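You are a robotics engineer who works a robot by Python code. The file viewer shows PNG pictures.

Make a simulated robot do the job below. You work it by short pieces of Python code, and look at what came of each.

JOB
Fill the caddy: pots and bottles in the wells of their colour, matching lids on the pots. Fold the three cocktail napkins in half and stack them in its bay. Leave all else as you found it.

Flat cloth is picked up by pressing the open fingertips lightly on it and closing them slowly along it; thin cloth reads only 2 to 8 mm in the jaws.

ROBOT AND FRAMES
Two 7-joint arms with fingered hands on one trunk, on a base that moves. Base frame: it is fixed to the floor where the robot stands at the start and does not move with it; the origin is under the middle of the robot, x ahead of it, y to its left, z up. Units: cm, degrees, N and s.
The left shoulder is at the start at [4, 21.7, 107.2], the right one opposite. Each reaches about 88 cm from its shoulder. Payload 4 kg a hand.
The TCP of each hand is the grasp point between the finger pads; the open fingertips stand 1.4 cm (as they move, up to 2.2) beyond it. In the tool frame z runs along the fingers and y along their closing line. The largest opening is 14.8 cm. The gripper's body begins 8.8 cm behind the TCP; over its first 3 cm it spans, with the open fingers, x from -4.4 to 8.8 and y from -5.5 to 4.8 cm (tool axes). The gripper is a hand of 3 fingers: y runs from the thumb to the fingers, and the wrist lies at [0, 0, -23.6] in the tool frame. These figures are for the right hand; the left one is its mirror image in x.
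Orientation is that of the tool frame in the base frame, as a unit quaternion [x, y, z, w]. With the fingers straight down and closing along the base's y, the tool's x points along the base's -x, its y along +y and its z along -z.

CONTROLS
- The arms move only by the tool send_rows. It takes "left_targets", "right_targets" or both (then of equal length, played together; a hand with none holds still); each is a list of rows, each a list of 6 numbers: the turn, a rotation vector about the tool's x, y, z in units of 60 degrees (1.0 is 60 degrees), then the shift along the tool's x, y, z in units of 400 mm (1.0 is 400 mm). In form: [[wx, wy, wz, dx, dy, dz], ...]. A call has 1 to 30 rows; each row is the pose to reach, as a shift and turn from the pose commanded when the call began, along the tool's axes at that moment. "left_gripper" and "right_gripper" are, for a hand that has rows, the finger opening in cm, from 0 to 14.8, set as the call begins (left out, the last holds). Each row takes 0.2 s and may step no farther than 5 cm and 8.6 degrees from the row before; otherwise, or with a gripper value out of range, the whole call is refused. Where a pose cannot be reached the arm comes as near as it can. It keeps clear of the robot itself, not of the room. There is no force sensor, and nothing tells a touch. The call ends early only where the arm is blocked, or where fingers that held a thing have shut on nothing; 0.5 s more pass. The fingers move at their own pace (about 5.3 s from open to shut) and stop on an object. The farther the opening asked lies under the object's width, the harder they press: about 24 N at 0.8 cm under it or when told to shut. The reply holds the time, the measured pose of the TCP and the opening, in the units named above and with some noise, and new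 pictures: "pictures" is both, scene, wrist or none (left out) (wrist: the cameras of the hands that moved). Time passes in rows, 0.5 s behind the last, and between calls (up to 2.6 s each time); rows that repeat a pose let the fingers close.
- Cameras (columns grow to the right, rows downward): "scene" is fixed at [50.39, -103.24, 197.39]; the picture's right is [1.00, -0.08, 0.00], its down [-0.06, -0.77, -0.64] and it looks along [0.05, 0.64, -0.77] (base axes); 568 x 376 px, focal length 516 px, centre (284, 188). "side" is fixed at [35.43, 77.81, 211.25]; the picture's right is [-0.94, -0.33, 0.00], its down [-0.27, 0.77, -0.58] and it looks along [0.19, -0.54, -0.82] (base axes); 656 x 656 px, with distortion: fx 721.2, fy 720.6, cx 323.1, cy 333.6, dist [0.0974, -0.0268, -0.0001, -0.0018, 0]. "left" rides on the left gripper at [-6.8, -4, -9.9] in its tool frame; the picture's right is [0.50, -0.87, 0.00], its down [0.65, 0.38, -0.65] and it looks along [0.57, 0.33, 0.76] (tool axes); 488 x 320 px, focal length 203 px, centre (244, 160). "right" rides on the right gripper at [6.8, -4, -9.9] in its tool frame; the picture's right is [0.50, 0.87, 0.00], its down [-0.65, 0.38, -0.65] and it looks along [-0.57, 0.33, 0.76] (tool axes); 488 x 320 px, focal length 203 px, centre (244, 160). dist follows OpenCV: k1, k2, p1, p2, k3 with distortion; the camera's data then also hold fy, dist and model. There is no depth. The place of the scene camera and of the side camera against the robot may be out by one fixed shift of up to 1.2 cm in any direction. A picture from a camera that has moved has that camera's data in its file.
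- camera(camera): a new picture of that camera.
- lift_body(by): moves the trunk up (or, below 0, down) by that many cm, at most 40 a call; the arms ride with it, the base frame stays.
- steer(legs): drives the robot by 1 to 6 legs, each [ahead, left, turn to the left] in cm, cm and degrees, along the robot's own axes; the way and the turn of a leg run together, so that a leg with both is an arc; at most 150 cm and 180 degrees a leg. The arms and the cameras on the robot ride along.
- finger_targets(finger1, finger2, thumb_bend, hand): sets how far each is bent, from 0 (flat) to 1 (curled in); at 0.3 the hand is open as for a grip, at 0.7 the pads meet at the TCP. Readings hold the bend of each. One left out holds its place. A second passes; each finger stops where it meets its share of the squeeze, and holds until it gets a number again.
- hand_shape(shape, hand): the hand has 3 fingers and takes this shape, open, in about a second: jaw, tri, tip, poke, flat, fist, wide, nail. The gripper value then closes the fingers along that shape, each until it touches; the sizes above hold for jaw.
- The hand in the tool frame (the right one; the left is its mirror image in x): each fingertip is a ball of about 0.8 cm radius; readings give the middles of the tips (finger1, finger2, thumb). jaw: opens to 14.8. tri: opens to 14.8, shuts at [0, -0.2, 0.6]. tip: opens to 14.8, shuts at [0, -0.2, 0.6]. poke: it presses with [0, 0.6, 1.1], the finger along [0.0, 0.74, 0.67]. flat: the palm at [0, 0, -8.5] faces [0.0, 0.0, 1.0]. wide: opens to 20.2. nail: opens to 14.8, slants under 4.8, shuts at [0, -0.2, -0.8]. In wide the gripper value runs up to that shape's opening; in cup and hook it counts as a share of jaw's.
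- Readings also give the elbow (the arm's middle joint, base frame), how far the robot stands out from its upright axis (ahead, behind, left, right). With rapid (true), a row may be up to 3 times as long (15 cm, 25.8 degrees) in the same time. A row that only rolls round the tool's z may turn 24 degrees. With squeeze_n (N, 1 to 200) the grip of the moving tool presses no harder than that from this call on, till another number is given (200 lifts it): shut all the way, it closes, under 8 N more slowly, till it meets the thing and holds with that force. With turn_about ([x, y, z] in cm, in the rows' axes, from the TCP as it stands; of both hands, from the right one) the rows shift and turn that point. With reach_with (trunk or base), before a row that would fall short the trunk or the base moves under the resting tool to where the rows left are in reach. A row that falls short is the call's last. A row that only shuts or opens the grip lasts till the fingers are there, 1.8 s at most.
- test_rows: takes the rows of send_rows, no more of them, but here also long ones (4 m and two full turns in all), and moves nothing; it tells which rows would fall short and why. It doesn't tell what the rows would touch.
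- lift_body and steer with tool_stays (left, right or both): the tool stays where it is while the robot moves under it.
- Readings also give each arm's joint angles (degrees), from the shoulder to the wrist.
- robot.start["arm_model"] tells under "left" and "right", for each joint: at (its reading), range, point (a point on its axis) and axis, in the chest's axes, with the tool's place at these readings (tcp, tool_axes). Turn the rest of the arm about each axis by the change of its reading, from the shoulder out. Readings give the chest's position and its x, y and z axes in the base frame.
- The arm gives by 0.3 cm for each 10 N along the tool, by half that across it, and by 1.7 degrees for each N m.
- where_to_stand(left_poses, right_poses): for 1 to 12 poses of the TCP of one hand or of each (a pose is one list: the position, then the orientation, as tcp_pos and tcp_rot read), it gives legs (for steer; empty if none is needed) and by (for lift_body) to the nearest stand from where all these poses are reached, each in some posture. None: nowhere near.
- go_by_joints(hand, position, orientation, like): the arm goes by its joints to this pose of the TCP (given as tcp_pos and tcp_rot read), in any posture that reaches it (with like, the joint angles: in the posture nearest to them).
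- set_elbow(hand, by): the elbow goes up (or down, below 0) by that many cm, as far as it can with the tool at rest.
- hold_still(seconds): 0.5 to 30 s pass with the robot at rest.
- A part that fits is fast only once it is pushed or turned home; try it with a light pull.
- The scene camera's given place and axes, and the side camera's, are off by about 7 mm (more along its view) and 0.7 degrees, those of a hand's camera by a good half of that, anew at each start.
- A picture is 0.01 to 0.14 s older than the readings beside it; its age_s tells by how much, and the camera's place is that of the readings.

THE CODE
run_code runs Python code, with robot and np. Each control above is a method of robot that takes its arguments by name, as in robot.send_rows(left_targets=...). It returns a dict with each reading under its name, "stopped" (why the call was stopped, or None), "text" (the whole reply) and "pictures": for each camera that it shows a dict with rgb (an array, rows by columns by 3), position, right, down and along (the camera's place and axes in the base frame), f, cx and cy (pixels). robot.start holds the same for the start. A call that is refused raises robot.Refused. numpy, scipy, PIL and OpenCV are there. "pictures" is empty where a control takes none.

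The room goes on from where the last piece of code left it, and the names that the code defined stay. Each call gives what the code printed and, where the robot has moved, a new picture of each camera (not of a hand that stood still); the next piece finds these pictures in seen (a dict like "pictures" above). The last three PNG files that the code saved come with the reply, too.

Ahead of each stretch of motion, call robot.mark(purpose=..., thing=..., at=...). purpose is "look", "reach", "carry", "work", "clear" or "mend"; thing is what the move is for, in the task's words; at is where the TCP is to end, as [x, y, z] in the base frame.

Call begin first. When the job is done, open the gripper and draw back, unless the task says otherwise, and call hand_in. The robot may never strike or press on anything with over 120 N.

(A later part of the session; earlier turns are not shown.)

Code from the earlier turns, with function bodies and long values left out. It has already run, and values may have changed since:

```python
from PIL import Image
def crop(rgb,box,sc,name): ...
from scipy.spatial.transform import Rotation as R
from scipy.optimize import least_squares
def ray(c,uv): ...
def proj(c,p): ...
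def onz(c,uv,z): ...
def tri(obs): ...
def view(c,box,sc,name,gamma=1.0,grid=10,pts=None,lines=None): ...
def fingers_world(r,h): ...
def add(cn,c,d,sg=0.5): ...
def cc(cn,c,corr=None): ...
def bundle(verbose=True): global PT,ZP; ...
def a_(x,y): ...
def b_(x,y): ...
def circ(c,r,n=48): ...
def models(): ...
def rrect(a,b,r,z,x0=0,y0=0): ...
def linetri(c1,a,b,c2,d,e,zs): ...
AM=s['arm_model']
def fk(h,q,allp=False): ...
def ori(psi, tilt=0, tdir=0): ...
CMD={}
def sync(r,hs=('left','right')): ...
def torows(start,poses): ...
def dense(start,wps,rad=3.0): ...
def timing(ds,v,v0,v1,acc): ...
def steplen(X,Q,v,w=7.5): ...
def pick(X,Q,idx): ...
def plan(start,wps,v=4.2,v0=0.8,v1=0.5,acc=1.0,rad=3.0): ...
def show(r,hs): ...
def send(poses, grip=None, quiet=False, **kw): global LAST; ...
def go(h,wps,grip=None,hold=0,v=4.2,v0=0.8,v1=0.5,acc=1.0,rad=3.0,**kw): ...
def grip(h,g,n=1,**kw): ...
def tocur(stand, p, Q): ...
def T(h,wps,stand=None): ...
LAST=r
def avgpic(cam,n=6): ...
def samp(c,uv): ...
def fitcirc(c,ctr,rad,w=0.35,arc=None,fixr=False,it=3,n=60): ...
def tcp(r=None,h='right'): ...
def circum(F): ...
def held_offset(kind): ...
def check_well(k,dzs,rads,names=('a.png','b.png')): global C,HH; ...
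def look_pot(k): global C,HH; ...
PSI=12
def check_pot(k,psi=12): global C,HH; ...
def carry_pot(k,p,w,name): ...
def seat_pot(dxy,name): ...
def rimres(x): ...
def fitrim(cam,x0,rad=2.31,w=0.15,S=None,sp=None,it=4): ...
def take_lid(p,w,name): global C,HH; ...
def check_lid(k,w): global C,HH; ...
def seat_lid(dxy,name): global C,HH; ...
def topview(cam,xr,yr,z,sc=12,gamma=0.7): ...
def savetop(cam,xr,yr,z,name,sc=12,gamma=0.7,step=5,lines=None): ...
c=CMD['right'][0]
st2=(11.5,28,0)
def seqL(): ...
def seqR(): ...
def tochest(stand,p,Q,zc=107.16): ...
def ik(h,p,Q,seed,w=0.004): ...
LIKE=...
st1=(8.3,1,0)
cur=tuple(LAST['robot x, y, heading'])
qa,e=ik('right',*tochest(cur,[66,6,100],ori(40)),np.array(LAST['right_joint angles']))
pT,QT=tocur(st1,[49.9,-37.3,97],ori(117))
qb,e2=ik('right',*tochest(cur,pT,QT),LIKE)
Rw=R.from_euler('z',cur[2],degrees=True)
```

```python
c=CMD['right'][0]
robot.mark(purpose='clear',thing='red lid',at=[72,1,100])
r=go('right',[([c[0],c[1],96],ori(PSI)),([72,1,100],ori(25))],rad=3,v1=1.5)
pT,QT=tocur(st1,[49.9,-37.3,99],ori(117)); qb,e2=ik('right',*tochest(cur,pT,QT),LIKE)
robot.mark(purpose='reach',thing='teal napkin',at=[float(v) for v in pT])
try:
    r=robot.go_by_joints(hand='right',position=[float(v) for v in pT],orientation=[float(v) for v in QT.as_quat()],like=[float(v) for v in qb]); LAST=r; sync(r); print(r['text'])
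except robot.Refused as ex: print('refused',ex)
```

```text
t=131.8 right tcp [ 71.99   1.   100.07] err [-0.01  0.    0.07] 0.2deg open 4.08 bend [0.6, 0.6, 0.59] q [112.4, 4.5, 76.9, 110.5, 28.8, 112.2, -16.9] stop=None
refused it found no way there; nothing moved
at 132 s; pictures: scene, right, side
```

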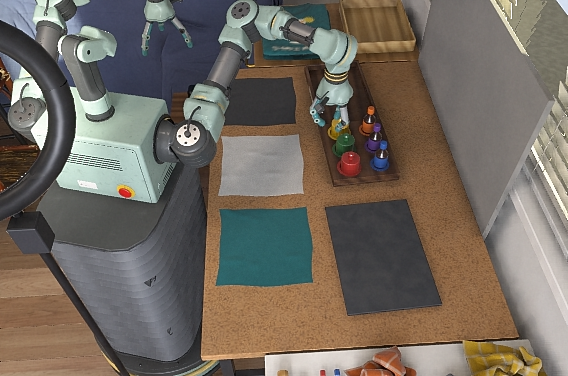

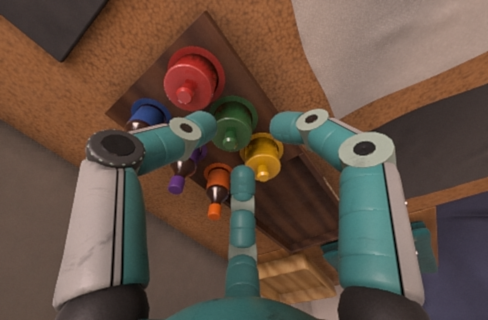

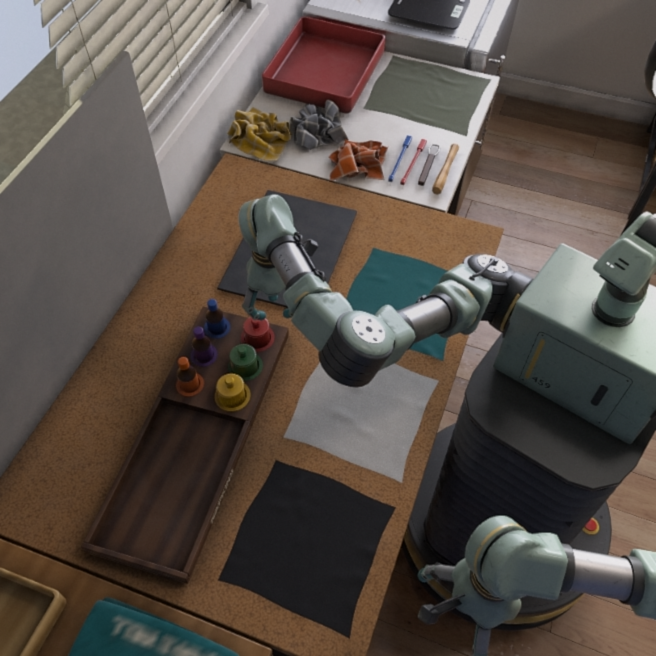

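```python
q0=np.array(LAST['right_joint angles'])
def manifold(h,p,Q,q3s,seed):
    lo,hi=np.array(AM[h]['range']).T; out=[]
    for q3 in q3s:
        def f(q):
            pp,Rm=fk(h,q); return np.r_[pp-p,np.degrees((R.from_matrix(Rm)*Q.inv()).as_rotvec())*0.5,q[2]-q3]
        so=least_squares(f,np.clip(seed,lo+.5,hi-.5),bounds=(lo,hi)); seed=so.x; out.append((so.x,np.linalg.norm(so.fun)))
    return out
for zt in (99,92):
    pT,QT=tocur(st1,[49.9,-37.3,zt],ori(117)); pc,Qc=tochest(cur,pT,QT); p0=fk('right',q0)[0]
    for q,e in manifold('right',pc,Qc,np.arange(-90,91,15),qb):
        P_=np.array([fk('right',q0+(q-q0)*u)[0] for u in np.linspace(0,1,21)]); d=pc-p0; tt=np.clip((P_-p0)@d/(d@d),0,1)
        print(zt,np.round(q),round(e,2),'dev',round(np.linalg.norm(P_-p0-tt[:,None]*d,axis=1).max(),1),'minz',round(P_[:,2].min()+107.2,1),'elbow',fk('right',q,True)[2][3])
```

```text
99 [ 112.   66.  -90.  106. -126.  136.  -36.] 0.0 dev 45.2 minz 99.0 elbow [ 19.6  -53.79   6.7 ]
99 [ 101.   66.  -75.  106. -138.  147.  -43.] 0.0 dev 42.4 minz 99.0 elbow [ 20.65 -53.66   4.25]
99 [  90.   64.  -60.  107. -155.  164.  -57.] 0.22 dev 39.2 minz 98.9 elbow [ 21.72 -53.29   1.64]
99 [  77.   66.  -45.  110. -157.  164.  -57.] 2.83 dev 37.2 minz 97.7 elbow [ 20.62 -53.9   -1.39]
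99 [  65.   67.  -31.  114. -159.  164.  -58.] 5.29 dev 35.2 minz 96.7 elbow [ 19.01 -54.46  -4.1 ]
99 [  53.   68.  -16.  117. -160.  164.  -59.] 7.65 dev 33.3 minz 95.9 elbow [ 16.93 -55.    -6.39]
99 [  40.   69.   -2.  121. -160.  164.  -61.] 9.96 dev 31.5 minz 95.4 elbow [ 14.38 -55.55  -8.05]
99 [  27.   71.   13.  124. -158.  164.  -63.] 12.23 dev 30.0 minz 95.4 elbow [ 11.39 -56.2   -8.71]
99 [-28. 126.  30. 106. -89.  95. -25.] 0.0 dev 38.9 minz 98.3 elbow [ 16.17 -50.29  18.97]
99 [ -36.  120.   45.  106. -100.  107.  -26.] 0.0 dev 36.6 minz 97.5 elbow [ 16.91 -52.18  15.08]
99 [ -46.  116.   60.  106. -109.  117.  -28.] 0.0 dev 35.0 minz 96.7 elbow [ 17.76 -53.17  11.9 ]
99 [ -57.  114.   75.  106. -117.  126.  -31.] 0.0 dev 33.9 minz 95.8 elbow [ 18.65 -53.65   9.18]
99 [ -66.  113.   89.  107. -126.  137.  -36.] 1.32 dev 33.2 minz 95.0 elbow [ 19.14 -53.91   7.19]
92 [ 102.   69.  -90.  111. -124.  123.  -27.] 0.0 dev 46.1 minz 92.0 elbow [ 18.97 -54.58   3.57]
92 [  90.   69.  -75.  111. -132.  132.  -32.] 0.0 dev 43.6 minz 92.0 elbow [ 19.54 -54.46   1.16]
92 [  79.   67.  -60.  111. -143.  143.  -39.] 0.0 dev 40.9 minz 92.0 elbow [ 20.29 -54.07  -1.42]
92 [  69.   63.  -45.  111. -162.  161.  -55.] 0.0 dev 37.6 minz 92.0 elbow [ 21.32 -53.24  -4.4 ]
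92 [  57.   64.  -30.  114. -164.  162.  -57.] 2.58 dev 35.4 minz 91.3 elbow [ 19.5  -53.7   -7.09]
92 [  45.   65.  -16.  118. -164.  162.  -59.] 5.23 dev 33.5 minz 90.6 elbow [ 17.12 -54.19  -9.39]
92 [  32.   65.   -1.  121. -164.  161.  -61.] 7.84 dev 31.7 minz 90.2 elbow [ 14.44 -54.58 -11.3 ]
92 [  20.   65.   13.  125. -164.  161.  -63.] 10.5 dev 30.1 minz 90.1 elbow [ 11.47 -54.92 -12.68]
92 [-35. 122.  30. 111. -93.  86. -17.] 0.0 dev 38.2 minz 92.0 elbow [ 17.66 -51.53  15.7 ]
92 [ -44.  117.   45.  111. -103.   97.  -18.] 0.0 dev 36.1 minz 92.0 elbow [ 17.77 -53.21  11.78]
92 [ -55.  113.   60.  111. -111.  107.  -21.] 0.0 dev 34.6 minz 92.0 elbow [ 18.08 -54.05   8.65]
92 [ -66.  111.   75.  111. -117.  115.  -24.] 0.15 dev 33.8 minz 92.2 elbow [ 18.43 -54.47   6.04]
92 [ -66.  108.   87.  115. -122.  128.  -28.] 6.8 dev 33.3 minz 95.1 elbow [ 16.64 -55.24   5.92]
at 132 s; pictures: none, as the robot has not moved
```

```python
from scipy.optimize import minimize
pT,QT=tocur(st1,[49.9,-37.3,97],ori(117)); pc,Qc=tochest(cur,pT,QT); qb,_=ik('right',pc,Qc,LIKE)
def path(qa,qb_,n=9):
    out=[fk('right',qa+(qb_-qa)*u,True) for u in np.linspace(0,1,n)]
    P_=np.array([o[0] for o in out]); Z=np.array([o[1][:,2] for o in out]); E=np.array([o[2][3] for o in out]); W_=np.array([o[2][5] for o in out])
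    d=P_[-1]-P_[0]; tt=np.clip((P_-P_[0])@d/(d@d),0,1); dev=np.linalg.norm(P_-P_[0]-tt[:,None]*d,axis=1).max()
    return P_,Z,E,W_,dev
def cost(qv):
    c=0
    for a,b in ((q0,qv),(qv,qb)):
        P_,Z,E,W_,dev=path(a,b)
        c+=np.linalg.norm(np.diff(P_,axis=0),axis=1).sum()+0.5*np.linalg.norm(np.diff(W_,axis=0),axis=1).sum()+0.05*np.abs(b-a).max()
        c+=5*max(0,dev-15)**2+5*(np.maximum(0,97-(P_[:,2]+107.2))**2).sum()+2*(np.maximum(0,103-(E[:,2]+107.2))**2).sum()+2*(np.maximum(0,min(P_[0,2],P_[-1,2])-2.5-P_[:,2])**2).sum()
    return c
lo,hi=np.array(AM['right']['range']).T; best=None
for q4 in (20,50,80):
    x0=(q0+qb)/2; x0[3]=q4; x0[0]=95
    so=minimize(cost,x0,method='L-BFGS-B',bounds=list(zip(lo+5,hi-5)),options=dict(maxiter=60,eps=0.05)); print(round(so.fun,1),np.round(so.x))
    if best is None or so.fun<best.fun: best=so
qv=best.x; W=lambda v:Rw.apply(v)+[cur[0]+0.13,cur[1]+0.43,107.2]
for a,b in ((q0,qv),(qv,qb)):
    P_,Z,E,W_,dev=path(a,b,6); print('dev',dev)
    for i in range(6): print(W(P_[i]),'z',Rw.apply(Z[i]),'elbow',W(E[i]),'wrist',W(W_[i]))
```

```text
116.7 [ 59.  68.  -8. 123. -70. 159. -27.]
116.7 [ 59.  68.  -8. 123. -70. 159. -25.]
116.7 [ 59.  68.  -8. 123. -70. 159. -25.]
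dev 14.659679828354443
[ 71.43   0.87 100.58] z [ 0.01  0.   -1.  ] elbow [ 49.84  18.56 121.89] wrist [ 71.25   0.75 124.14]
[ 66.32 -12.55 103.85] z [-0.19 -0.28 -0.94] elbow [ 57.02  16.23 115.93] wrist [ 70.78  -5.89 126.01]
[ 58.57 -18.05 110.04] z [-0.4  -0.42 -0.81] elbow [ 62.7   11.84 110.31] wrist [ 68.01  -8.07 129.18]
[ 51.79 -16.09 114.81] z [-0.55 -0.45 -0.7 ] elbow [ 66.83   5.81 105.89] wrist [ 64.77  -5.48 131.36]
[ 48.01 -10.56 115.18] z [-0.61 -0.46 -0.64] elbow [ 69.47  -1.22 103.3 ] wrist [ 62.5    0.24 130.31]
[ 47.34  -6.2  111.1 ] z [-0.62 -0.52 -0.59] elbow [ 70.75  -8.52 102.91] wrist [ 61.87   6.05 125.03]
dev 6.802257852786925
[ 47.34  -6.2  111.1 ] z [-0.62 -0.52 -0.59] elbow [ 70.75  -8.52 102.91] wrist [ 61.87   6.05 125.03]
[ 46.52   0.58 108.77] z [-0.62 -0.4  -0.68] elbow [ 70.8   -7.12 104.9 ] wrist [ 61.08   9.96 124.75]
[ 47.25   6.93 105.67] z [-0.56 -0.27 -0.78] elbow [ 70.76  -6.15 107.02] wrist [ 60.41  13.36 124.12]
[ 49.97  12.47 102.25] z [-0.43 -0.16 -0.89] elbow [ 70.63  -5.64 109.21] wrist [ 60.15  16.16 123.17]
[54.85 16.82 99.14] z [-0.24 -0.06 -0.97] elbow [ 70.45  -5.61 111.39] wrist [ 60.52  18.26 121.96]
[61.69 19.58 97.04] z [ 0.  0. -1.] elbow [ 70.22  -6.06 113.5 ] wrist [ 61.69  19.58 120.6 ]
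at 132 s; pictures: none, as the robot has not moved
```

```python
sh=np.array(AM['right']['point'][1])
def segd(p,a,b):
    d=b-a; t=np.clip((p-a)@d/(d@d),0,1); return np.linalg.norm(p-a-t*d)
def cost2(qv):
    c=cost(qv)
    for a,b in ((q0,qv),(qv,qb)):
        P_,Z,E,W_,dev=path(a,b,7)
        c+=sum(3*max(0,22-segd(p,sh,e))**2 for p,e in zip(P_,E))
    return c
best=None; hi2=hi-5; hi2[5]=150
for x0 in ([90,35,0,20,-45,140,-25],[80,35,0,60,-45,100,-25],[75,35,0,80,-45,60,-25]):
    so=minimize(cost2,np.array(x0,float),method='L-BFGS-B',bounds=list(zip(lo+8,hi2)),options=dict(maxiter=50,eps=0.05)); print(round(so.fun,1),np.round(so.x))
    if best is None or so.fun<best.fun: best=so
qv=best.x
for a,b in ((q0,qv),(qv,qb)):
    P_,Z,E,W_,dev=path(a,b,6); print('dev',dev)
    for i in range(6): print(W(P_[i]),'z',Rw.apply(Z[i]),'elbow',W(E[i]),'wrist',W(W_[i]))
```

```text
133.0 [ 70.  54.   6.  81. -49. 150. -25.]
133.0 [ 70.  54.   6.  81. -49. 150. -25.]
133.0 [ 70.  54.   6.  81. -49. 150. -25.]
dev 14.69103326837919
[ 71.43   0.87 100.58] z [ 0.01  0.   -1.  ] elbow [ 49.84  18.56 121.89] wrist [ 71.25   0.75 124.14]
[ 71.07  -9.43 104.75] z [-0.1  -0.31 -0.94] elbow [ 55.52  17.   117.13] wrist [ 73.43  -2.03 126.99]
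[ 68.26 -15.91 111.77] z [-0.27 -0.58 -0.77] elbow [ 60.3   14.14 112.45] wrist [ 74.59  -2.31 129.93]
[ 64.37 -16.82 119.64] z [-0.48 -0.72 -0.51] elbow [ 64.14  10.15 108.28] wrist [ 75.57   0.05 131.69]
[ 61.03 -12.18 125.53] z [-0.68 -0.69 -0.23] elbow [ 67.05   5.28 105.  ] wrist [ 77.1    4.14 131.04]
[ 59.54  -4.1  126.95] z [-0.85 -0.52 -0.02] elbow [ 69.1   -0.18 102.86] wrist [ 79.61   8.23 127.33]
dev 14.903321550708668
[ 59.54  -4.1  126.95] z [-0.85 -0.52 -0.02] elbow [ 69.1   -0.18 102.86] wrist [ 79.61   8.23 127.33]
[ 51.87   5.02 125.54] z [-0.93 -0.31 -0.21] elbow [ 69.43  -0.41 106.02] wrist [ 73.71  12.3  130.53]
[ 48.22  12.73 119.42] z [-0.86 -0.12 -0.49] elbow [ 69.66  -1.17 108.71] wrist [ 68.54  15.65 130.98]
[ 49.38  17.93 111.22] z [-0.65 -0.01 -0.76] elbow [ 69.85  -2.42 110.87] wrist [ 64.73  18.12 129.1 ]
[ 54.49  20.13 103.29] z [-0.34  0.03 -0.94] elbow [ 70.03  -4.07 112.47] wrist [ 62.51  19.5  125.44]
[61.69 19.58 97.04] z [ 0.  0. -1.] elbow [ 70.22  -6.06 113.5 ] wrist [ 61.69  19.58 120.6 ]
at 132 s; pictures: none, as the robot has not moved
```

```python
rng=np.random.default_rng(0); sols=[]
for i in range(120):
    q,e=ik('right',pc,Qc,rng.uniform(lo,hi),w=0.0005)
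    if e<0.1: sols.append(q)
sols.sort(key=lambda q:(np.sign(q[5]),q[0]<30,q[2]))
last=None
for q in sols:
    if last is None or np.abs(q-last).max()>18:
        P_,Z,E,W_,dev=path(q0,q,15); print(np.round(q),'elbow',E[-1],'dev',round(dev,1),'minz',round(P_[:,2].min()+107.2)); last=q
```

```text
[ 146.   59. -142.  108.  145.  -99. -142.] elbow [ 16.84 -51.85  15.8 ] dev 79.9 minz 97
[ 124.   66. -110.  108.  147. -120. -126.] elbow [ 18.33 -53.82   9.09] dev 74.7 minz 97
[ 106.   67.  -86.  108.  152. -135. -114.] elbow [ 19.65 -54.06   5.05] dev 70.3 minz 97
[  88.   65.  -62.  108.  164. -155.  -97.] elbow [ 21.24 -53.58   1.14] dev 65.6 minz 97
[  89.  -17.   63.  108.  -30. -157.  128.] elbow [ 39.25 -13.41   0.86] dev 36.4 minz 97
[  95.  -20.   71.  108.  -49. -138.  114.] elbow [ 38.66 -12.     4.31] dev 33.6 minz 97
[ 105.  -21.   84.  108.  -66. -119.  105.] elbow [ 37.36 -10.92   9.39] dev 30.4 minz 97
[124. -19. 109. 108. -93. -90. 100.] elbow [ 33.47 -12.03  18.99] dev 25.0 minz 97
[ 141.   -9.  133.  108. -121.  -66.  109.] elbow [ 28.07 -17.75  27.08] dev 20.5 minz 97
[ 149.    0.  147.  108. -143.  -55.  123.] elbow [ 24.46 -23.42  30.14] dev 19.7 minz 97
[ -30.  124.   31.  108.  145.  -93. -146.] elbow [ 16.59 -50.86  17.78] dev 53.1 minz 97
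[ -66.  113.   84.  108.  150. -128. -120.] elbow [ 19.04 -54.04   6.81] dev 49.7 minz 95
[ 149.   57. -147.  108.  -92.   95.  -22.] elbow [ 16.65 -51.18  17.18] dev 56.0 minz 97
[ 130.   65. -119.  108. -110.  115.  -26.] elbow [ 17.9  -53.54  10.66] dev 50.5 minz 97
[ 103.   67.  -81.  108. -131.  138.  -36.] elbow [ 19.89 -54.03   4.39] dev 43.9 minz 97
[  88.   65.  -62.  108. -148.  155.  -49.] elbow [ 21.29 -53.56   1.03] dev 40.1 minz 97
[ 87. -16.  61. 108.   9. 164. 166.] elbow [ 39.36 -13.84   0.01] dev 1.5 minz 97
[  94.  -19.   70.  108.   25.  140. -172.] elbow [ 38.75 -12.14   3.89] dev 1.7 minz 97
[ 104.  -21.   84.  108.   33.  119. -156.] elbow [ 37.37 -10.92   9.33] dev 1.8 minz 97
[ 116.  -21.   99.  108.   35.  101. -141.] elbow [ 35.2  -11.07  15.3 ] dev 1.4 minz 97
[ 133.  -15.  122.  108.   31.   77. -120.] elbow [ 30.83 -14.38  23.5 ] dev 1.4 minz 97
[147.  -3. 143. 108.  13.  58. -93.] elbow [ 25.52 -21.59  29.44] dev 4.4 minz 95
[-21. 147.  -0. 108. -56.  64. -32.] elbow [ 17.33 -41.37  27.67] dev 45.6 minz 97
[-23. 134.  14. 108. -75.  78. -24.] elbow [ 16.43 -47.02  23.06] dev 42.1 minz 97
[-31. 123.  33. 108. -92.  95. -22.] elbow [ 16.65 -51.18  17.19] dev 38.1 minz 97
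at 132 s; pictures: none, as the robot has not moved
```

```python
pv,Rv=fk('right',qv); pw=W(pv); Qw=Rw*R.from_matrix(Rv)
robot.mark(purpose='reach',thing='teal napkin',at=[float(v) for v in pT])
try:
    r=robot.go_by_joints(hand='right',position=[float(v) for v in pw],orientation=[float(v) for v in Qw.as_quat()],like=[float(v) for v in qv]); LAST=r; sync(r); print(r['time'],r['stopped'],r['right_tcp_pos'],r['right_joint angles'])
    r=robot.go_by_joints(hand='right',position=[float(v) for v in pT],orientation=[float(v) for v in QT.as_quat()],like=[float(v) for v in qb]); LAST=r; sync(r); print(r['text'])
except robot.Refused as ex: print('refused',ex)
```

```text
refused it found no way there; nothing moved
at 132 s; pictures: scene, side
```

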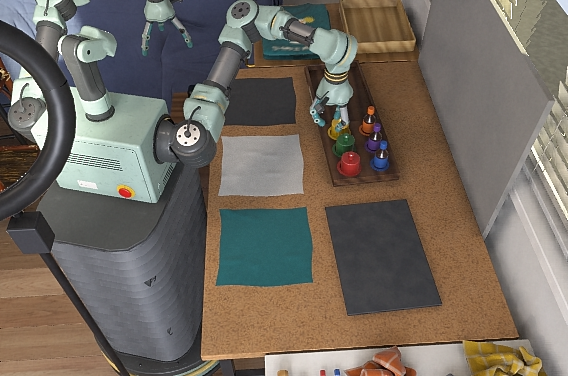

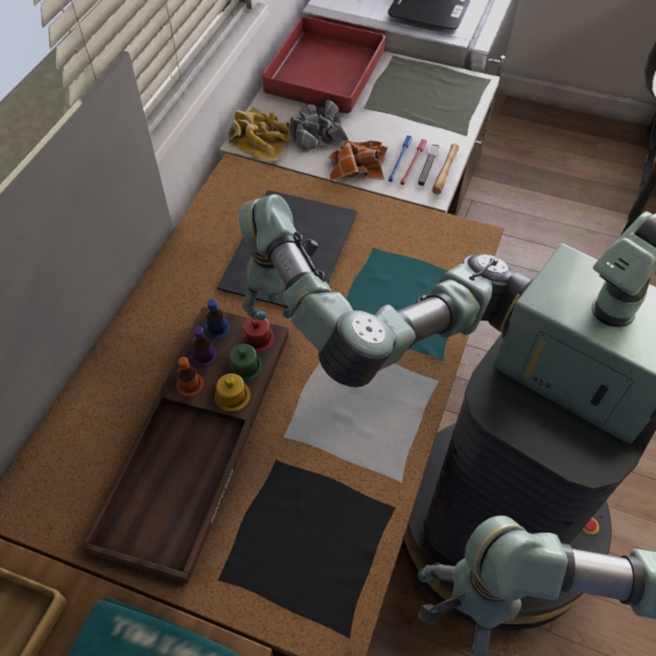

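```python
def fkv(h,Qs):
    m=AM[h]; n=len(Qs); Tm=np.tile(np.eye(4),(n,1,1)); pts=[]
    for i in range(7):
        a=np.array(m['axis'][i]); a=a/np.linalg.norm(a); p=np.array(m['point'][i]); pts.append((Tm@np.r_[p,1])[:,:3])
        Ri=R.from_rotvec(np.radians(Qs[:,i]-m['at'][i])[:,None]*a).as_matrix(); Ti=np.tile(np.eye(4),(n,1,1)); Ti[:,:3,:3]=Ri; Ti[:,:3,3]=p-Ri@p; Tm=Tm@Ti
    return (Tm@np.r_[m['tcp'],1])[:,:3],Tm[:,:3,:3]@np.array(m['tool_axes']).T,np.stack(pts,1)
def path(qa,qb_,n=9):
    u=np.linspace(0,1,n)[:,None]; P_,Rm,pts=fkv('right',qa+(qb_-qa)*u)
    return P_,Rm[:,:,2],pts[:,3],pts[:,5],np.linalg.norm(P_-(P_[0]+(P_[-1]-P_[0])*u),axis=1).max()
def costn(x,dmax):
    qs=[q0]+list(x.reshape(-1,7))+[qb]; c=0
    for a,b in zip(qs[:-1],qs[1:]):
        P_,Z,E,W_,dev=path(a,b)
        c+=np.linalg.norm(np.diff(P_,axis=0),axis=1).sum()+0.5*np.linalg.norm(np.diff(W_,axis=0),axis=1).sum()+0.1*np.abs(b-a).max()
        c+=5*max(0,dev-dmax)**2+5*(np.maximum(0,97-(P_[:,2]+107.2))**2).sum()+2*(np.maximum(0,102-(E[:,2]+107.2))**2).sum()+2*(np.maximum(0,min(P_[0,2],P_[-1,2])-1.5-P_[:,2])**2).sum()
        c+=sum(3*max(0,24-segd(p,sh,e))**2 for p,e in zip(P_,E))
    return c
CAND=[]
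for q6max in (110,70,30):
    hi2=hi-8; hi2[5]=q6max
    so=minimize(costn,np.array([80,35,0,70,-45,q6max-5,-25.]),args=(13,),method='L-BFGS-B',bounds=list(zip(lo+8,hi2)),options=dict(maxiter=80,eps=0.05)); print(round(so.fun,1),np.round(so.x)); CAND.append(so.x)
    for a,b in ((q0,so.x),(so.x,qb)):
        P_,Z,E,W_,dev=path(a,b,5); print(' dev',round(dev,1),[np.round(W(p)) for p in P_],'z',Rw.apply(Z[-1]),'elbow',np.round(W(E[-1])))
```

```text
338.5 [ 84.  60.  13. 104. -28. 110. -25.]
 dev 17.3 [array([ 71.,   1., 101.]), array([ 69., -15., 105.]), array([ 62., -24., 114.]), array([ 53., -24., 124.]), array([ 47., -16., 131.])] z [-0.92 -0.31 -0.23] elbow [ 70.  -4. 109.]
 dev 16.7 [array([ 47., -16., 131.]), array([ 42.,   1., 129.]), array([ 44.,  14., 120.]), array([ 51.,  20., 108.]), array([62., 20., 97.])] z [ 0.  0. -1.] elbow [ 70.  -6. 114.]
539.2 [ 88.  51.   8. 129. -10.  70. -25.]
 dev 19.1 [array([ 71.,   1., 101.]), array([ 68., -17., 106.]), array([ 57., -27., 115.]), array([ 45., -26., 124.]), array([ 35., -17., 130.])] z [-0.87 -0.47 -0.13] elbow [ 69.   2. 110.]
 dev 18.5 [array([ 35., -17., 130.]), array([ 32.,  -1., 128.]), array([ 36.,  14., 119.]), array([ 47.,  21., 107.]), array([62., 20., 97.])] z [ 0.  0. -1.] elbow [ 70.  -6. 114.]
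979.0 [108.  43.  -9. 136.  17.  30.  19.]
 dev 21.8 [array([ 71.,   1., 101.]), array([ 69., -19., 109.]), array([ 57., -31., 120.]), array([ 41., -32., 131.]), array([ 28., -22., 138.])] z [-0.76 -0.64  0.1 ] elbow [ 65.   5. 119.]
 dev 21.6 [array([ 28., -22., 138.]), array([ 24.,  -7., 133.]), array([ 29.,  12., 123.]), array([ 44.,  22., 109.]), array([62., 20., 97.])] z [ 0.  0. -1.] elbow [ 70.  -6. 114.]
at 132 s; pictures: none, as the robot has not moved
```

```python
hi2=hi-8; hi2[5]=135
x0=np.r_[q0+(qb-q0)*0.33,q0+(qb-q0)*0.66]; x0[[3,10]]=70; x0[[0,7]]=88
so=minimize(costn,x0,args=(8,),method='L-BFGS-B',bounds=list(zip(lo+8,hi2))*2,options=dict(maxiter=120,eps=0.05)); print(round(so.fun,1),np.round(so.x))
VIAS=list(so.x.reshape(-1,7)); qs=[q0]+VIAS+[qb]
for a,b in zip(qs[:-1],qs[1:]):
    P_,Z,E,W_,dev=path(a,b,5); print(' dev',round(dev,1),[np.round(W(p)) for p in P_],'z',Rw.apply(Z[-1]),'elbow',np.round(W(E[-1])))
def wpose(q):
    p,Rm=fk('right',q); return W(p),Rw*R.from_matrix(Rm)
print(wpose(q0)[0],LAST['right_tcp_pos'],np.degrees((wpose(q0)[1].inv()*tcp()[1]).magnitude()))
print(T('right',[wpose(qv)]))
print(T('right',[wpose(VIAS[0])]))
```

```text
126.9 [ 78.  20.  33.  89. -26. 135. -22.  65.  66. -19.  85. -55. 135. -27.]
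 dev 7.0 [array([ 71.,   1., 101.]), array([ 71.,  -5., 104.]), array([ 69.,  -9., 109.]), array([ 67.,  -9., 115.]), array([ 64.,  -6., 120.])] z [-0.39 -0.89 -0.24] elbow [ 58.  17. 103.]
 dev 8.0 [array([ 64.,  -6., 120.]), array([ 60.,  -5., 126.]), array([ 56.,  -1., 128.]), array([ 54.,   4., 127.]), array([ 54.,   9., 122.])] z [-0.99 -0.16 -0.03] elbow [ 71.  -6. 103.]
 dev 8.0 [array([ 54.,   9., 122.]), array([ 51.,  15., 115.]), array([ 51.,  18., 107.]), array([ 55.,  19., 101.]), array([62., 20., 97.])] z [ 0.  0. -1.] elbow [ 70.  -6. 114.]
[ 71.43   0.87 100.58] [71.99, 1.0, 100.07] 0.6357344331070318
every row is in reach
right fingertips at the last pose, as now bent (base frame): [[58.7, -3.6, 124.3], [60.4, -6.7, 127.5], [58.0, -2.9, 129.0]]
every row is in reach
right fingertips at the last pose, as now bent (base frame): [[61.7, -4.9, 119.1], [66.0, -6.9, 118.7], [63.6, -7.0, 122.9]]
at 132 s; pictures: scene, side
```

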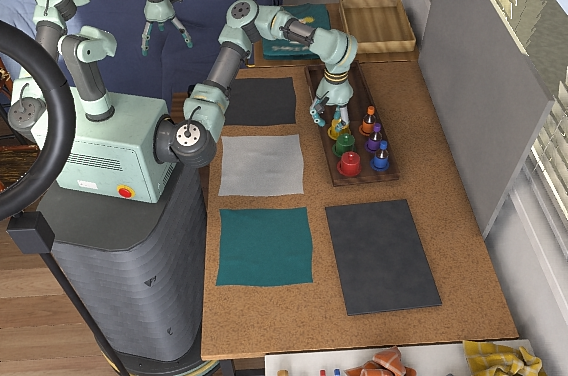

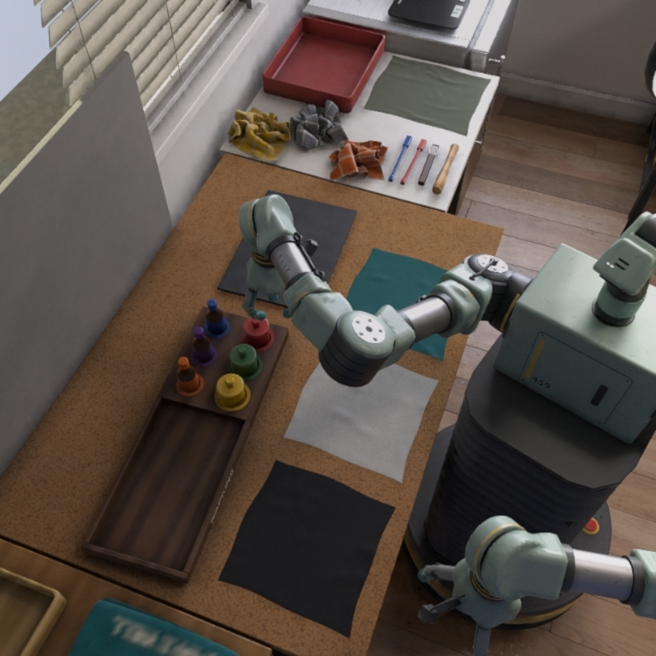

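```python
from scipy.interpolate import CubicSpline
def sweep(vias,n):
    cs=CubicSpline(np.linspace(0,1,len(vias)+2),np.array([q0]+list(vias)+[qb]),bc_type='natural')
    u=np.linspace(0,1,n+1); ps=[wpose(q) for q in cs(u)]
    d0=CMD['right'][0]-ps[0][0]; d1=pT-ps[-1][0]
    return [(p+d0*(1-t)+d1*t,Q) for (p,Q),t in zip(ps,u)][1:]
def rf(x,y,z,psi): return tocur((0,0,0),[x,y,z],ori(psi))
probe=[rf(38,-24,92,117),rf(34,-14,84,117)]
print('direct:',T('right',[(np.array([66,10,98.]),ori(110)),(pT,QT)]+probe)[:400])
ps=sweep(VIAS,24)
print('sweep:',T('right',ps+probe)[:400])
print('sweep1:',T('right',sweep([qv],24)+probe)[:400])
print([round(np.degrees((a[1].inv()*b[1]).magnitude())) for a,b in zip(ps[:-1],ps[1:])])
```

```text
direct: right hand would fall short: row 3, 4 (row 3: the arm would meet the robot's body; short by 6.8 cm and 0.0 degrees; another posture of the arm reaches the last pose; with reach_with the robot looks for a place from which the rows are in reach)
right fingertips at the last pose, as now bent (base frame): [[38.8, 18.6, 83.5], [34.1, 17.8, 83.4], [35.8, 22.2, 83.4]]
sweep: right hand would fall short: row 17 (row 17: joint 6 at its end (1 is at the shoulder); short by 3.7 cm and 326.0 degrees; another posture of the arm reaches the last pose; with reach_with the robot looks for a place from which the rows are in reach)
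right fingertips at the last pose, as now bent (base frame): [[38.8, 18.6, 83.5], [34.1, 17.8, 83.4], [35.8, 22.2, 83.4]]
sweep1: right hand would fall short: row 17 (row 17: joint 6 at its end (1 is at the shoulder); short by 4.1 cm and 335.0 degrees; another posture of the arm reaches the last pose; with reach_with the robot looks for a place from which the rows are in reach)
right fingertips at the last pose, as now bent (base frame): [[38.8, 18.6, 83.5], [34.1, 17.8, 83.4], [35.8, 22.2, 83.4]]
[11, 11, 11, 11, 11, 12, 12, 12, 12, 12, 12, 12, 12, 12, 11, 11, 11, 11, 11, 12, 13, 13, 14]
at 132 s; pictures: scene, side
```

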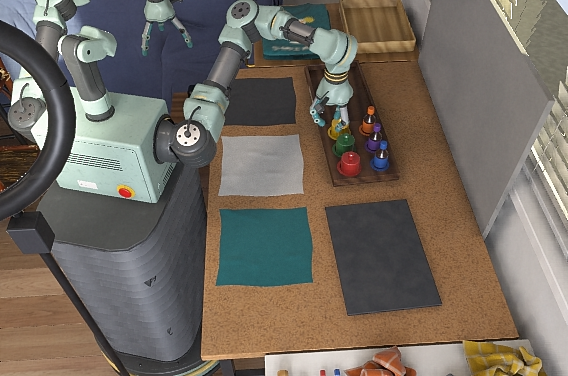

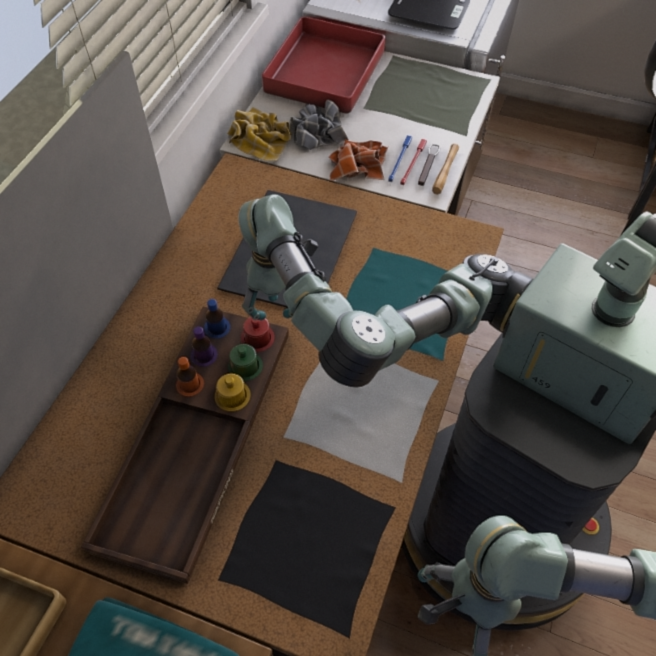

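```python
def torows(start,poses):
    p0,R0=start; out=[]; prev=np.zeros(3)
    for p,Rk in poses:
        v=(R0.inv()*Rk).as_rotvec(); n=np.linalg.norm(v)
        if n>1e-6:
            v2=v-2*np.pi*v/n
            if np.linalg.norm(v2-prev)<np.linalg.norm(v-prev): v=v2
        prev=v; out.append([float(a) for a in np.r_[np.degrees(v)/60,R0.inv().apply(np.array(p)-p0)/40]])
    return out
print('sweep:',T('right',sweep(VIAS,24)+probe)[:400])
print('sweep1:',T('right',sweep([qv],24)+probe)[:400])
print(np.round(np.linalg.norm(np.array(torows(CMD['right'],sweep(VIAS,24)))[:,:3],axis=1)*60))
cs=CubicSpline(np.linspace(0,1,4),np.array([q0]+VIAS+[qb]),bc_type='natural')
for u in np.linspace(0,1,9):
    p,Rm,pts=fk('right',cs(u),True); print(np.round(cs(u)),np.round(W(p)),'elbow',np.round(W(pts[3])),'wrist',np.round(W(pts[5])))
```

```text
sweep: every row is in reach
right fingertips at the last pose, as now bent (base frame): [[38.8, 18.6, 83.5], [34.1, 17.8, 83.4], [35.8, 22.2, 83.4]]
sweep1: every row is in reach
right fingertips at the last pose, as now bent (base frame): [[38.8, 18.6, 83.5], [34.1, 17.8, 83.4], [35.8, 22.2, 83.4]]
[ 10.  20.  31.  42.  53.  64.  75.  87.  98. 110. 122. 133. 144. 155. 165. 174. 182. 188. 193. 196. 198. 198. 197. 195.]
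[112.   4.  77. 110.  29. 112. -17.] [ 71.   1. 101.] elbow [ 50.  19. 122.] wrist [ 71.   1. 124.]
[ 99.   7.  60. 101.   5. 123. -19.] [ 69.  -5. 107.] elbow [ 51.  20. 115.] wrist [ 72.   6. 127.]
[ 86.  12.  44.  93. -15. 131. -21.] [ 66.  -7. 115.] elbow [ 54.  19. 107.] wrist [ 72.  12. 127.]
[ 74.  25.  27.  87. -30. 136. -23.] [ 63.  -5. 122.] elbow [ 60.  14. 101.] wrist [ 74.  16. 125.]
[ 65.  44.   9.  84. -39. 137. -24.] [ 59.  -0. 126.] elbow [66.  5. 99.] wrist [ 77.  14. 123.]
[ 63.  62. -12.  84. -50. 136. -26.] [ 55.   7. 124.] elbow [ 70.  -4. 102.] wrist [ 78.  13. 123.]
[ 72.  71. -36.  89. -68. 134. -28.] [ 53.  13. 115.] elbow [ 71.  -8. 106.] wrist [ 76.  14. 122.]
[ 89.  71. -64.  98. -94. 132. -30.] [ 55.  17. 103.] elbow [ 71.  -8. 109.] wrist [ 70.  17. 121.]
[ 112.   67.  -93.  108. -123.  130.  -32.] [62. 20. 97.] elbow [ 70.  -6. 114.] wrist [ 62.  20. 121.]
at 132 s; pictures: scene, side
```

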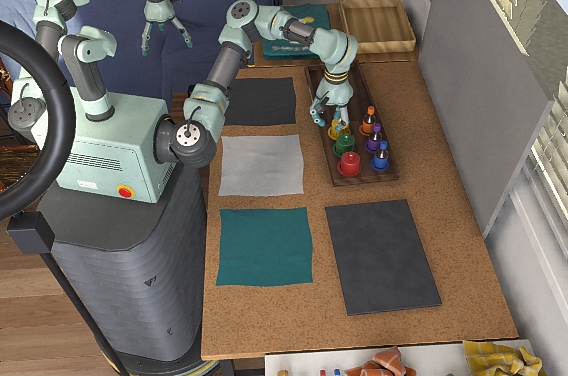

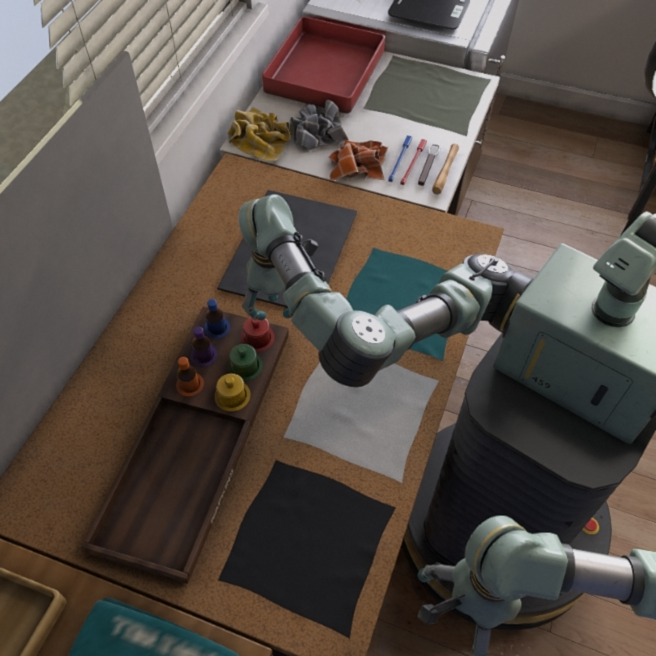

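```python
def sweep2(n):
    ps=sweep(VIAS,n); return [(p+[0,0,4*np.sin(np.pi*(i+1)/n)],Q) for i,(p,Q) in enumerate(ps)]
txt=T('right',sweep2(24)+probe); print(txt[:200]); assert txt.startswith('every row')
dn=[CMD['right']]+sweep2(300); X=np.array([p for p,Q in dn]); Qs=R.concatenate([Q for p,Q in dn])
ps=pick(X,Qs,timing(steplen(X,Qs,4.2,7.9),4.2,1.5,1.0,1.2)); print(len(ps))
robot.mark(purpose='reach',thing='teal napkin',at=[float(v) for v in pT])
k=len(ps)//2
r=send({'right':ps[:k]},{'right':6.0},squeeze_n=200); print(r['right_elbow'])
if not r['stopped']:
    r=send({'right':ps[k:]}); print(r['text'])
```

```text
every row is in reach
right fingertips at the last pose, as now bent (base frame): [[38.8, 18.6, 83.5], [34.1, 17.8, 83.4], [35.8, 22.2, 83.4]]
38
t=137.1 right tcp [ 58.91   0.11 130.22] err [-0.07 -0.06  0.05] 0.2deg open 6.16 bend [0.54, 0.54, 0.53] q [85.2, 20.0, 39.2, 80.5, -64.3, 134.0, 16.4] stop=None
[58.5, 16.4, 106.7]
t=142.2 right tcp [61.66 19.54 96.99] err [-0.04 -0.04 -0.01] 0.3deg open 6.16 bend [0.54, 0.54, 0.53] q [98.8, 66.5, -75.1, 108.9, -134.9, 143.0, -38.4] stop=None
time: 142.2
left_tcp_pos: [23.86, 43.57, 100.84]
left_tcp_rot: [-0.593, 0.805, 0.0, -0.001]
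left_opening: 14.8
left_shape: jaw
left_bend: [0.3, 0.3, 0.3]
left_fingertips: [[-7.15, 4.09, 0.65], [7.15, 4.02, 0.6], [-0.01, -8.19, 0.58]]
left_joint angles: [113.1, 15.1, -96.1, 76.7, -107.5, 116.8, -67.6]
left_elbow: [-2.9, 35.0, 121.1]
right_tcp_pos: [61.66, 19.54, 96.99]
right_tcp_rot: [0.996, 0.085, -0.002, 0.002]
right_opening: 6.16
right_shape: jaw
right_bend: [0.54, 0.54, 0.53]
right_fingertips: [[3.31, 1.86, 0.47], [-3.27, 1.91, 0.53], [0.01, -3.85, 0.64]]
right_joint angles: [98.8, 66.5, -75.1, 108.9, -134.9, 143.0, -38.4]
right_elbow: [70.7, -5.1, 110.6]
right joints allow a turn about the tool's z of: [220.0, -140.0]
trunk travel left (down, up): [-24.2, 26.4]
robot x, y, heading: [12.76, -8.75, 72.7]
stands out: [63.0, 28.0, 35.0, 61.0]
chest position: [13.28, -8.59, 107.17]
chest axes: [[0.2969, 0.9549, -0.0044], [-0.9549, 0.2969, 0.0015], [0.0028, 0.0037, 1.0]]
at 142 s; pictures: scene, right, side
```

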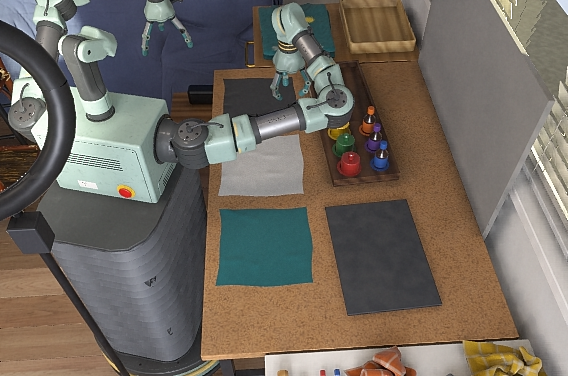

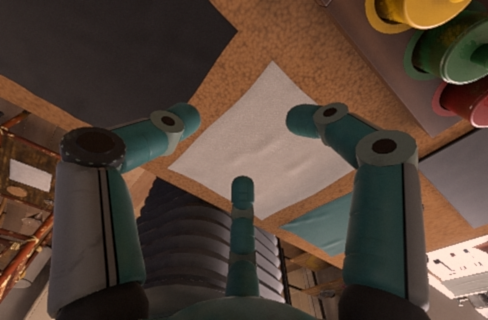

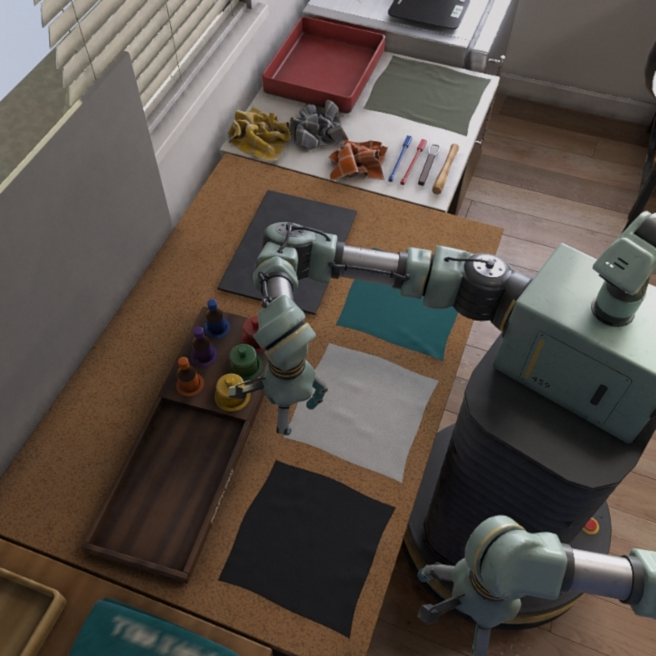

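```python
x,y,hd=LAST['robot x, y, heading']
d=R.from_euler('z',-hd,degrees=True).apply([8.3-x,1-y,0])
robot.mark(purpose='reach',thing='teal napkin',at=[49.9,-37.3,97])
r=robot.steer(legs=[[float(d[0]),float(d[1]),0],[0,0,-hd]]); LAST=r; sync(r); print(r['text'])
```

```text
time: 146.6
left_tcp_pos: [61.95, 5.81, 100.83]
left_tcp_rot: [-0.001, 1.0, 0.0, -0.001]
left_opening: 14.8
left_shape: jaw
left_bend: [0.3, 0.3, 0.3]
left_fingertips: [[-7.15, 4.09, 0.65], [7.15, 4.02, 0.6], [-0.01, -8.19, 0.58]]
left_joint angles: [113.1, 15.1, -96.2, 76.7, -107.5, 116.8, -67.6]
left_elbow: [45.8, 28.8, 121.1]
right_tcp_pos: [50.32, -37.4, 97.0]
right_tcp_rot: [0.854, -0.521, -0.002, 0.001]
right_opening: 6.16
right_shape: jaw
right_bend: [0.54, 0.54, 0.53]
right_fingertips: [[3.31, 1.86, 0.47], [-3.27, 1.91, 0.53], [0.01, -3.85, 0.64]]
right_joint angles: [98.8, 66.4, -75.1, 108.8, -135.0, 143.0, -38.4]
right_elbow: [29.5, -53.4, 110.7]
trunk travel left (down, up): [-24.2, 26.4]
robot x, y, heading: [8.58, 0.67, 0.0]
stands out: [63.0, 28.0, 35.0, 61.0]
chest position: [8.99, 0.38, 107.17]
chest axes: [[1.0, 0.0004, -0.0045], [-0.0004, 1.0, 0.0013], [0.0045, -0.0013, 1.0]]
at 147 s; pictures: scene, right, left, side
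```

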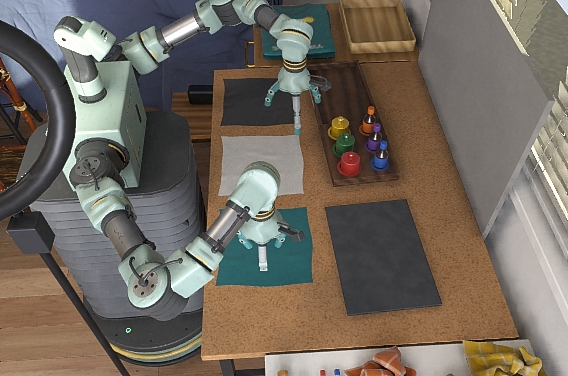

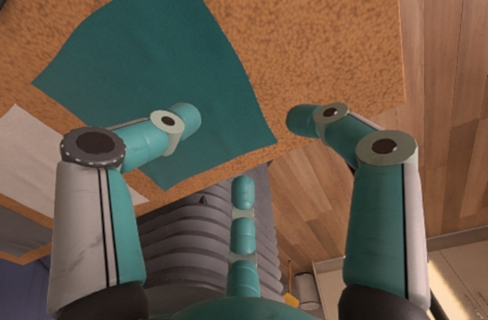

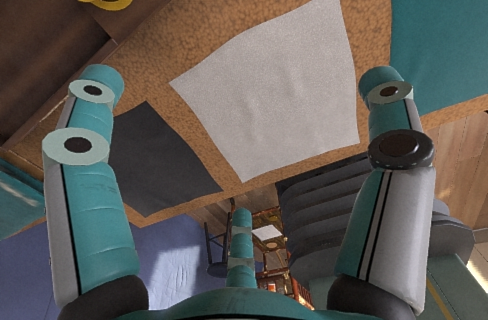

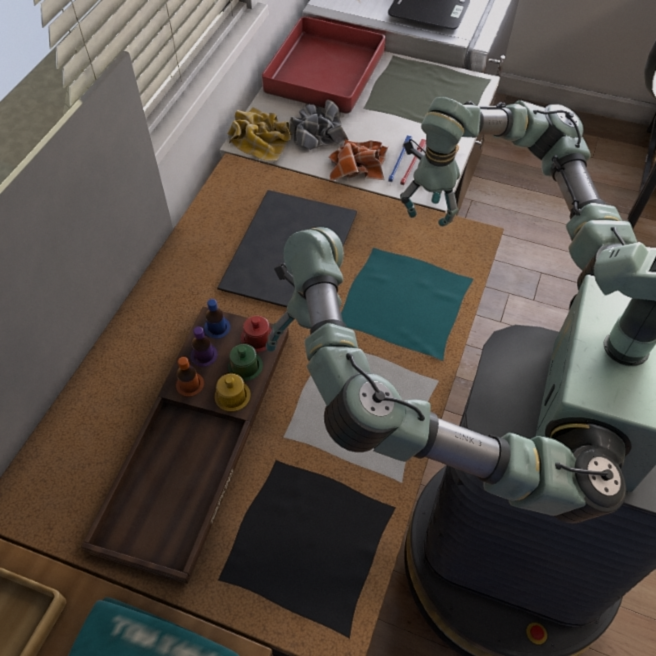

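```python
def plan2(wl,wr,v=4.2,v0=0.8,v1=0.5,acc=1.0,rad=3.0,st=None):
    st=st or CMD
    Ul,Xl,Ql=dense(st['left'],wl,rad); Ur,Xr,Qr=dense(st['right'],wr,rad)
    idx=timing(np.maximum(steplen(Xl,Ql,v),steplen(Xr,Qr,v)),v,v0,v1,acc)
    return {'left':pick(Xl,Ql,idx),'right':pick(Xr,Qr,idx)}
def go2(wl,wr,grip=None,v=4.2,v0=0.8,v1=0.5,acc=1.0,rad=3.0,**kw):
    return send(plan2(wl,wr,v,v0,v1,acc,rad),None if grip is None else {'left':grip,'right':grip},**kw)
def T2(wl,wr): return robot.test_rows(left_targets=torows(CMD['left'],wl),right_targets=torows(CMD['right'],wr))['text']
def pair(mid,half,z,yaw=0,tilt=0):
    # both hands on a line through mid; yaw turns the line about z; one finger of each hand points outward
    u=np.array([-np.sin(np.radians(yaw)),np.cos(np.radians(yaw)),0]); m=np.array([mid[0],mid[1],z])
    return (m+half*u,ori(60+yaw,tilt,yaw)),(m-half*u,ori(120+yaw,tilt,yaw))
def pairs(*args):
    L=[pair(*a) for a in args]; return [a for a,b in L],[b for a,b in L]
RH=cc('right',avgpic('right',2)); LH=cc('left',avgpic('left',2))
print([onz(RH,uv,80.2) for uv in [(31.5,83),(165,190.5),(277.5,142.5)]],PT['tFL'],PT['tNL'],PT['tNR'])
print([onz(LH,uv,80.2) for uv in [(168,83),(243.5,183),(359.5,142)]],PT['wFL'],PT['wNL'],PT['wNR'])
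TM=(50.5,-24.78); TY=-2.8
wl,wr=pairs((TM,12.35,91,TY),(TM,12.35,83.2,TY)); print(T2(wl,wr)[:200])
robot.mark(purpose='reach',thing='teal napkin',at=[TM[0],TM[1]+12.35,81.5])
r=go2(wl,wr,grip=6.0,rad=4)
```

```text
[array([ 63.62, -12.85,  80.2 ]), array([ 38.89, -11.49,  80.2 ]), array([ 37.61, -35.99,  80.2 ])] [ 63.49 -12.72  80.18] [ 38.63 -11.23  80.23] [ 37.41 -35.83  80.2 ]
[array([64.61, 17.35, 80.2 ]), array([39.64, 18.52, 80.2 ]), array([38.62, -5.92, 80.2 ])] [64.56 17.23 80.22] [39.46 18.79 80.19] [38.29 -6.05 80.19]
every row is in reach
left fingertips at the last pose, as now bent (base frame): [[51.4, -4.2, 82.7], [43.7, -16.1, 82.7], [57.9, -16.8, 82.7]]
right fingertips at the last pose, as now bent (base fr
t=150.4 left tcp [ 50.97 -12.41  83.33] err [-0.13  0.03  0.13] 0.2deg open 6.05 bend [0.54, 0.54, 0.54] q [90.1, -5.4, -90.2, 86.9, -125.2, 108.8, 24.7] stop=None
t=150.4 right tcp [ 49.84 -37.11  83.19] err [-0.06  0.01 -0.01] 0.3deg open 6.16 bend [0.54, 0.54, 0.53] q [74.4, 69.4, -70.6, 115.6, -133.4, 118.7, -22.3] stop=None
at 150 s; pictures: scene, right, left, side
```

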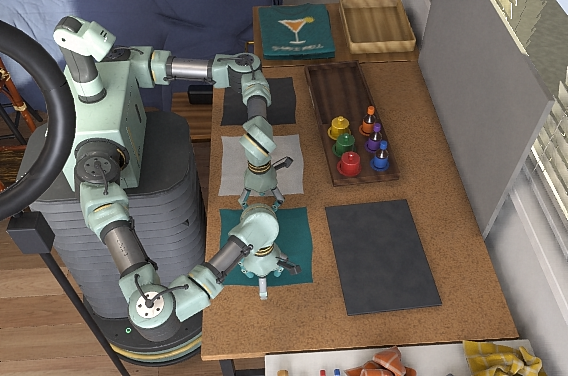

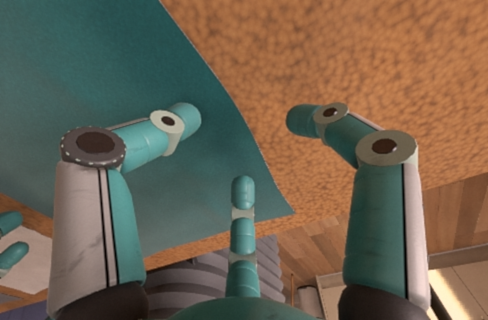

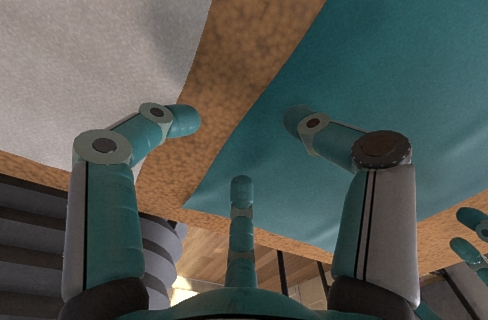

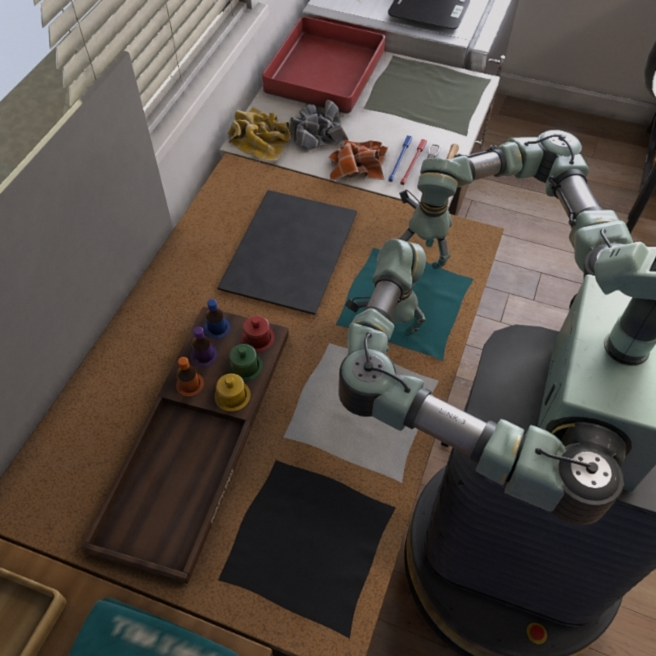

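```python
def rebias(hs=('left','right'),n=1):
    for h in hs: CMD[h]=(np.array(LAST[h+'_tcp_pos'],float),CMD[h][1])
rebias()
def tipsw(h): return fingers_world(LAST,h)
wl,wr=pairs(((50.55,-24.8),12.3,81.45,TY))
r=go2(wl,wr,v=0.5,v0=0.4,v1=0.15,acc=0.1)
print(tipsw('left'),tipsw('right'))
def handtops(z=80.2,name='a.png',xr=(40,60),w=10):
    ims=[]
    for h in ('left','right'):
        c=cc(h,avgpic(h,2)); t=np.array(LAST[h+'_tcp_pos'])
        ims.append(savetop(c,(t[0]-14,t[0]+8),(t[1]-w,t[1]+w),z,None,sc=30,lines=[circ(f,0.8) for f in tipsw(h)]))
    im=Image.new('RGB',(ims[0].width*2+10,ims[0].height)); im.paste(ims[0],(0,0)); im.paste(ims[1],(ims[0].width+10,0)); im.save(name)
handtops()
```

```text
t=152.3 left tcp [ 51.18 -12.45  81.49] err [0.03 0.06 0.04] 0.3deg open 6.05 bend [0.54, 0.54, 0.54] q [88.2, -5.6, -91.4, 86.1, -126.2, 107.2, 24.9] stop=None
t=152.3 right tcp [ 50.   -37.11  81.55] err [ 0.05 -0.02  0.1 ] 0.2deg open 6.18 bend [0.54, 0.54, 0.53] q [72.0, 69.2, -70.8, 115.0, -133.6, 116.0, -21.3] stop=None
[[ 51.34  -8.68  80.94]
 [ 47.83 -14.17  81.04]
 [ 54.34 -14.52  80.94]] [[ 49.85 -40.9   81.07]
 [ 46.95 -35.01  80.9 ]
 [ 53.43 -35.37  80.92]]
at 152 s; pictures: scene, right, left, side, a.png
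```

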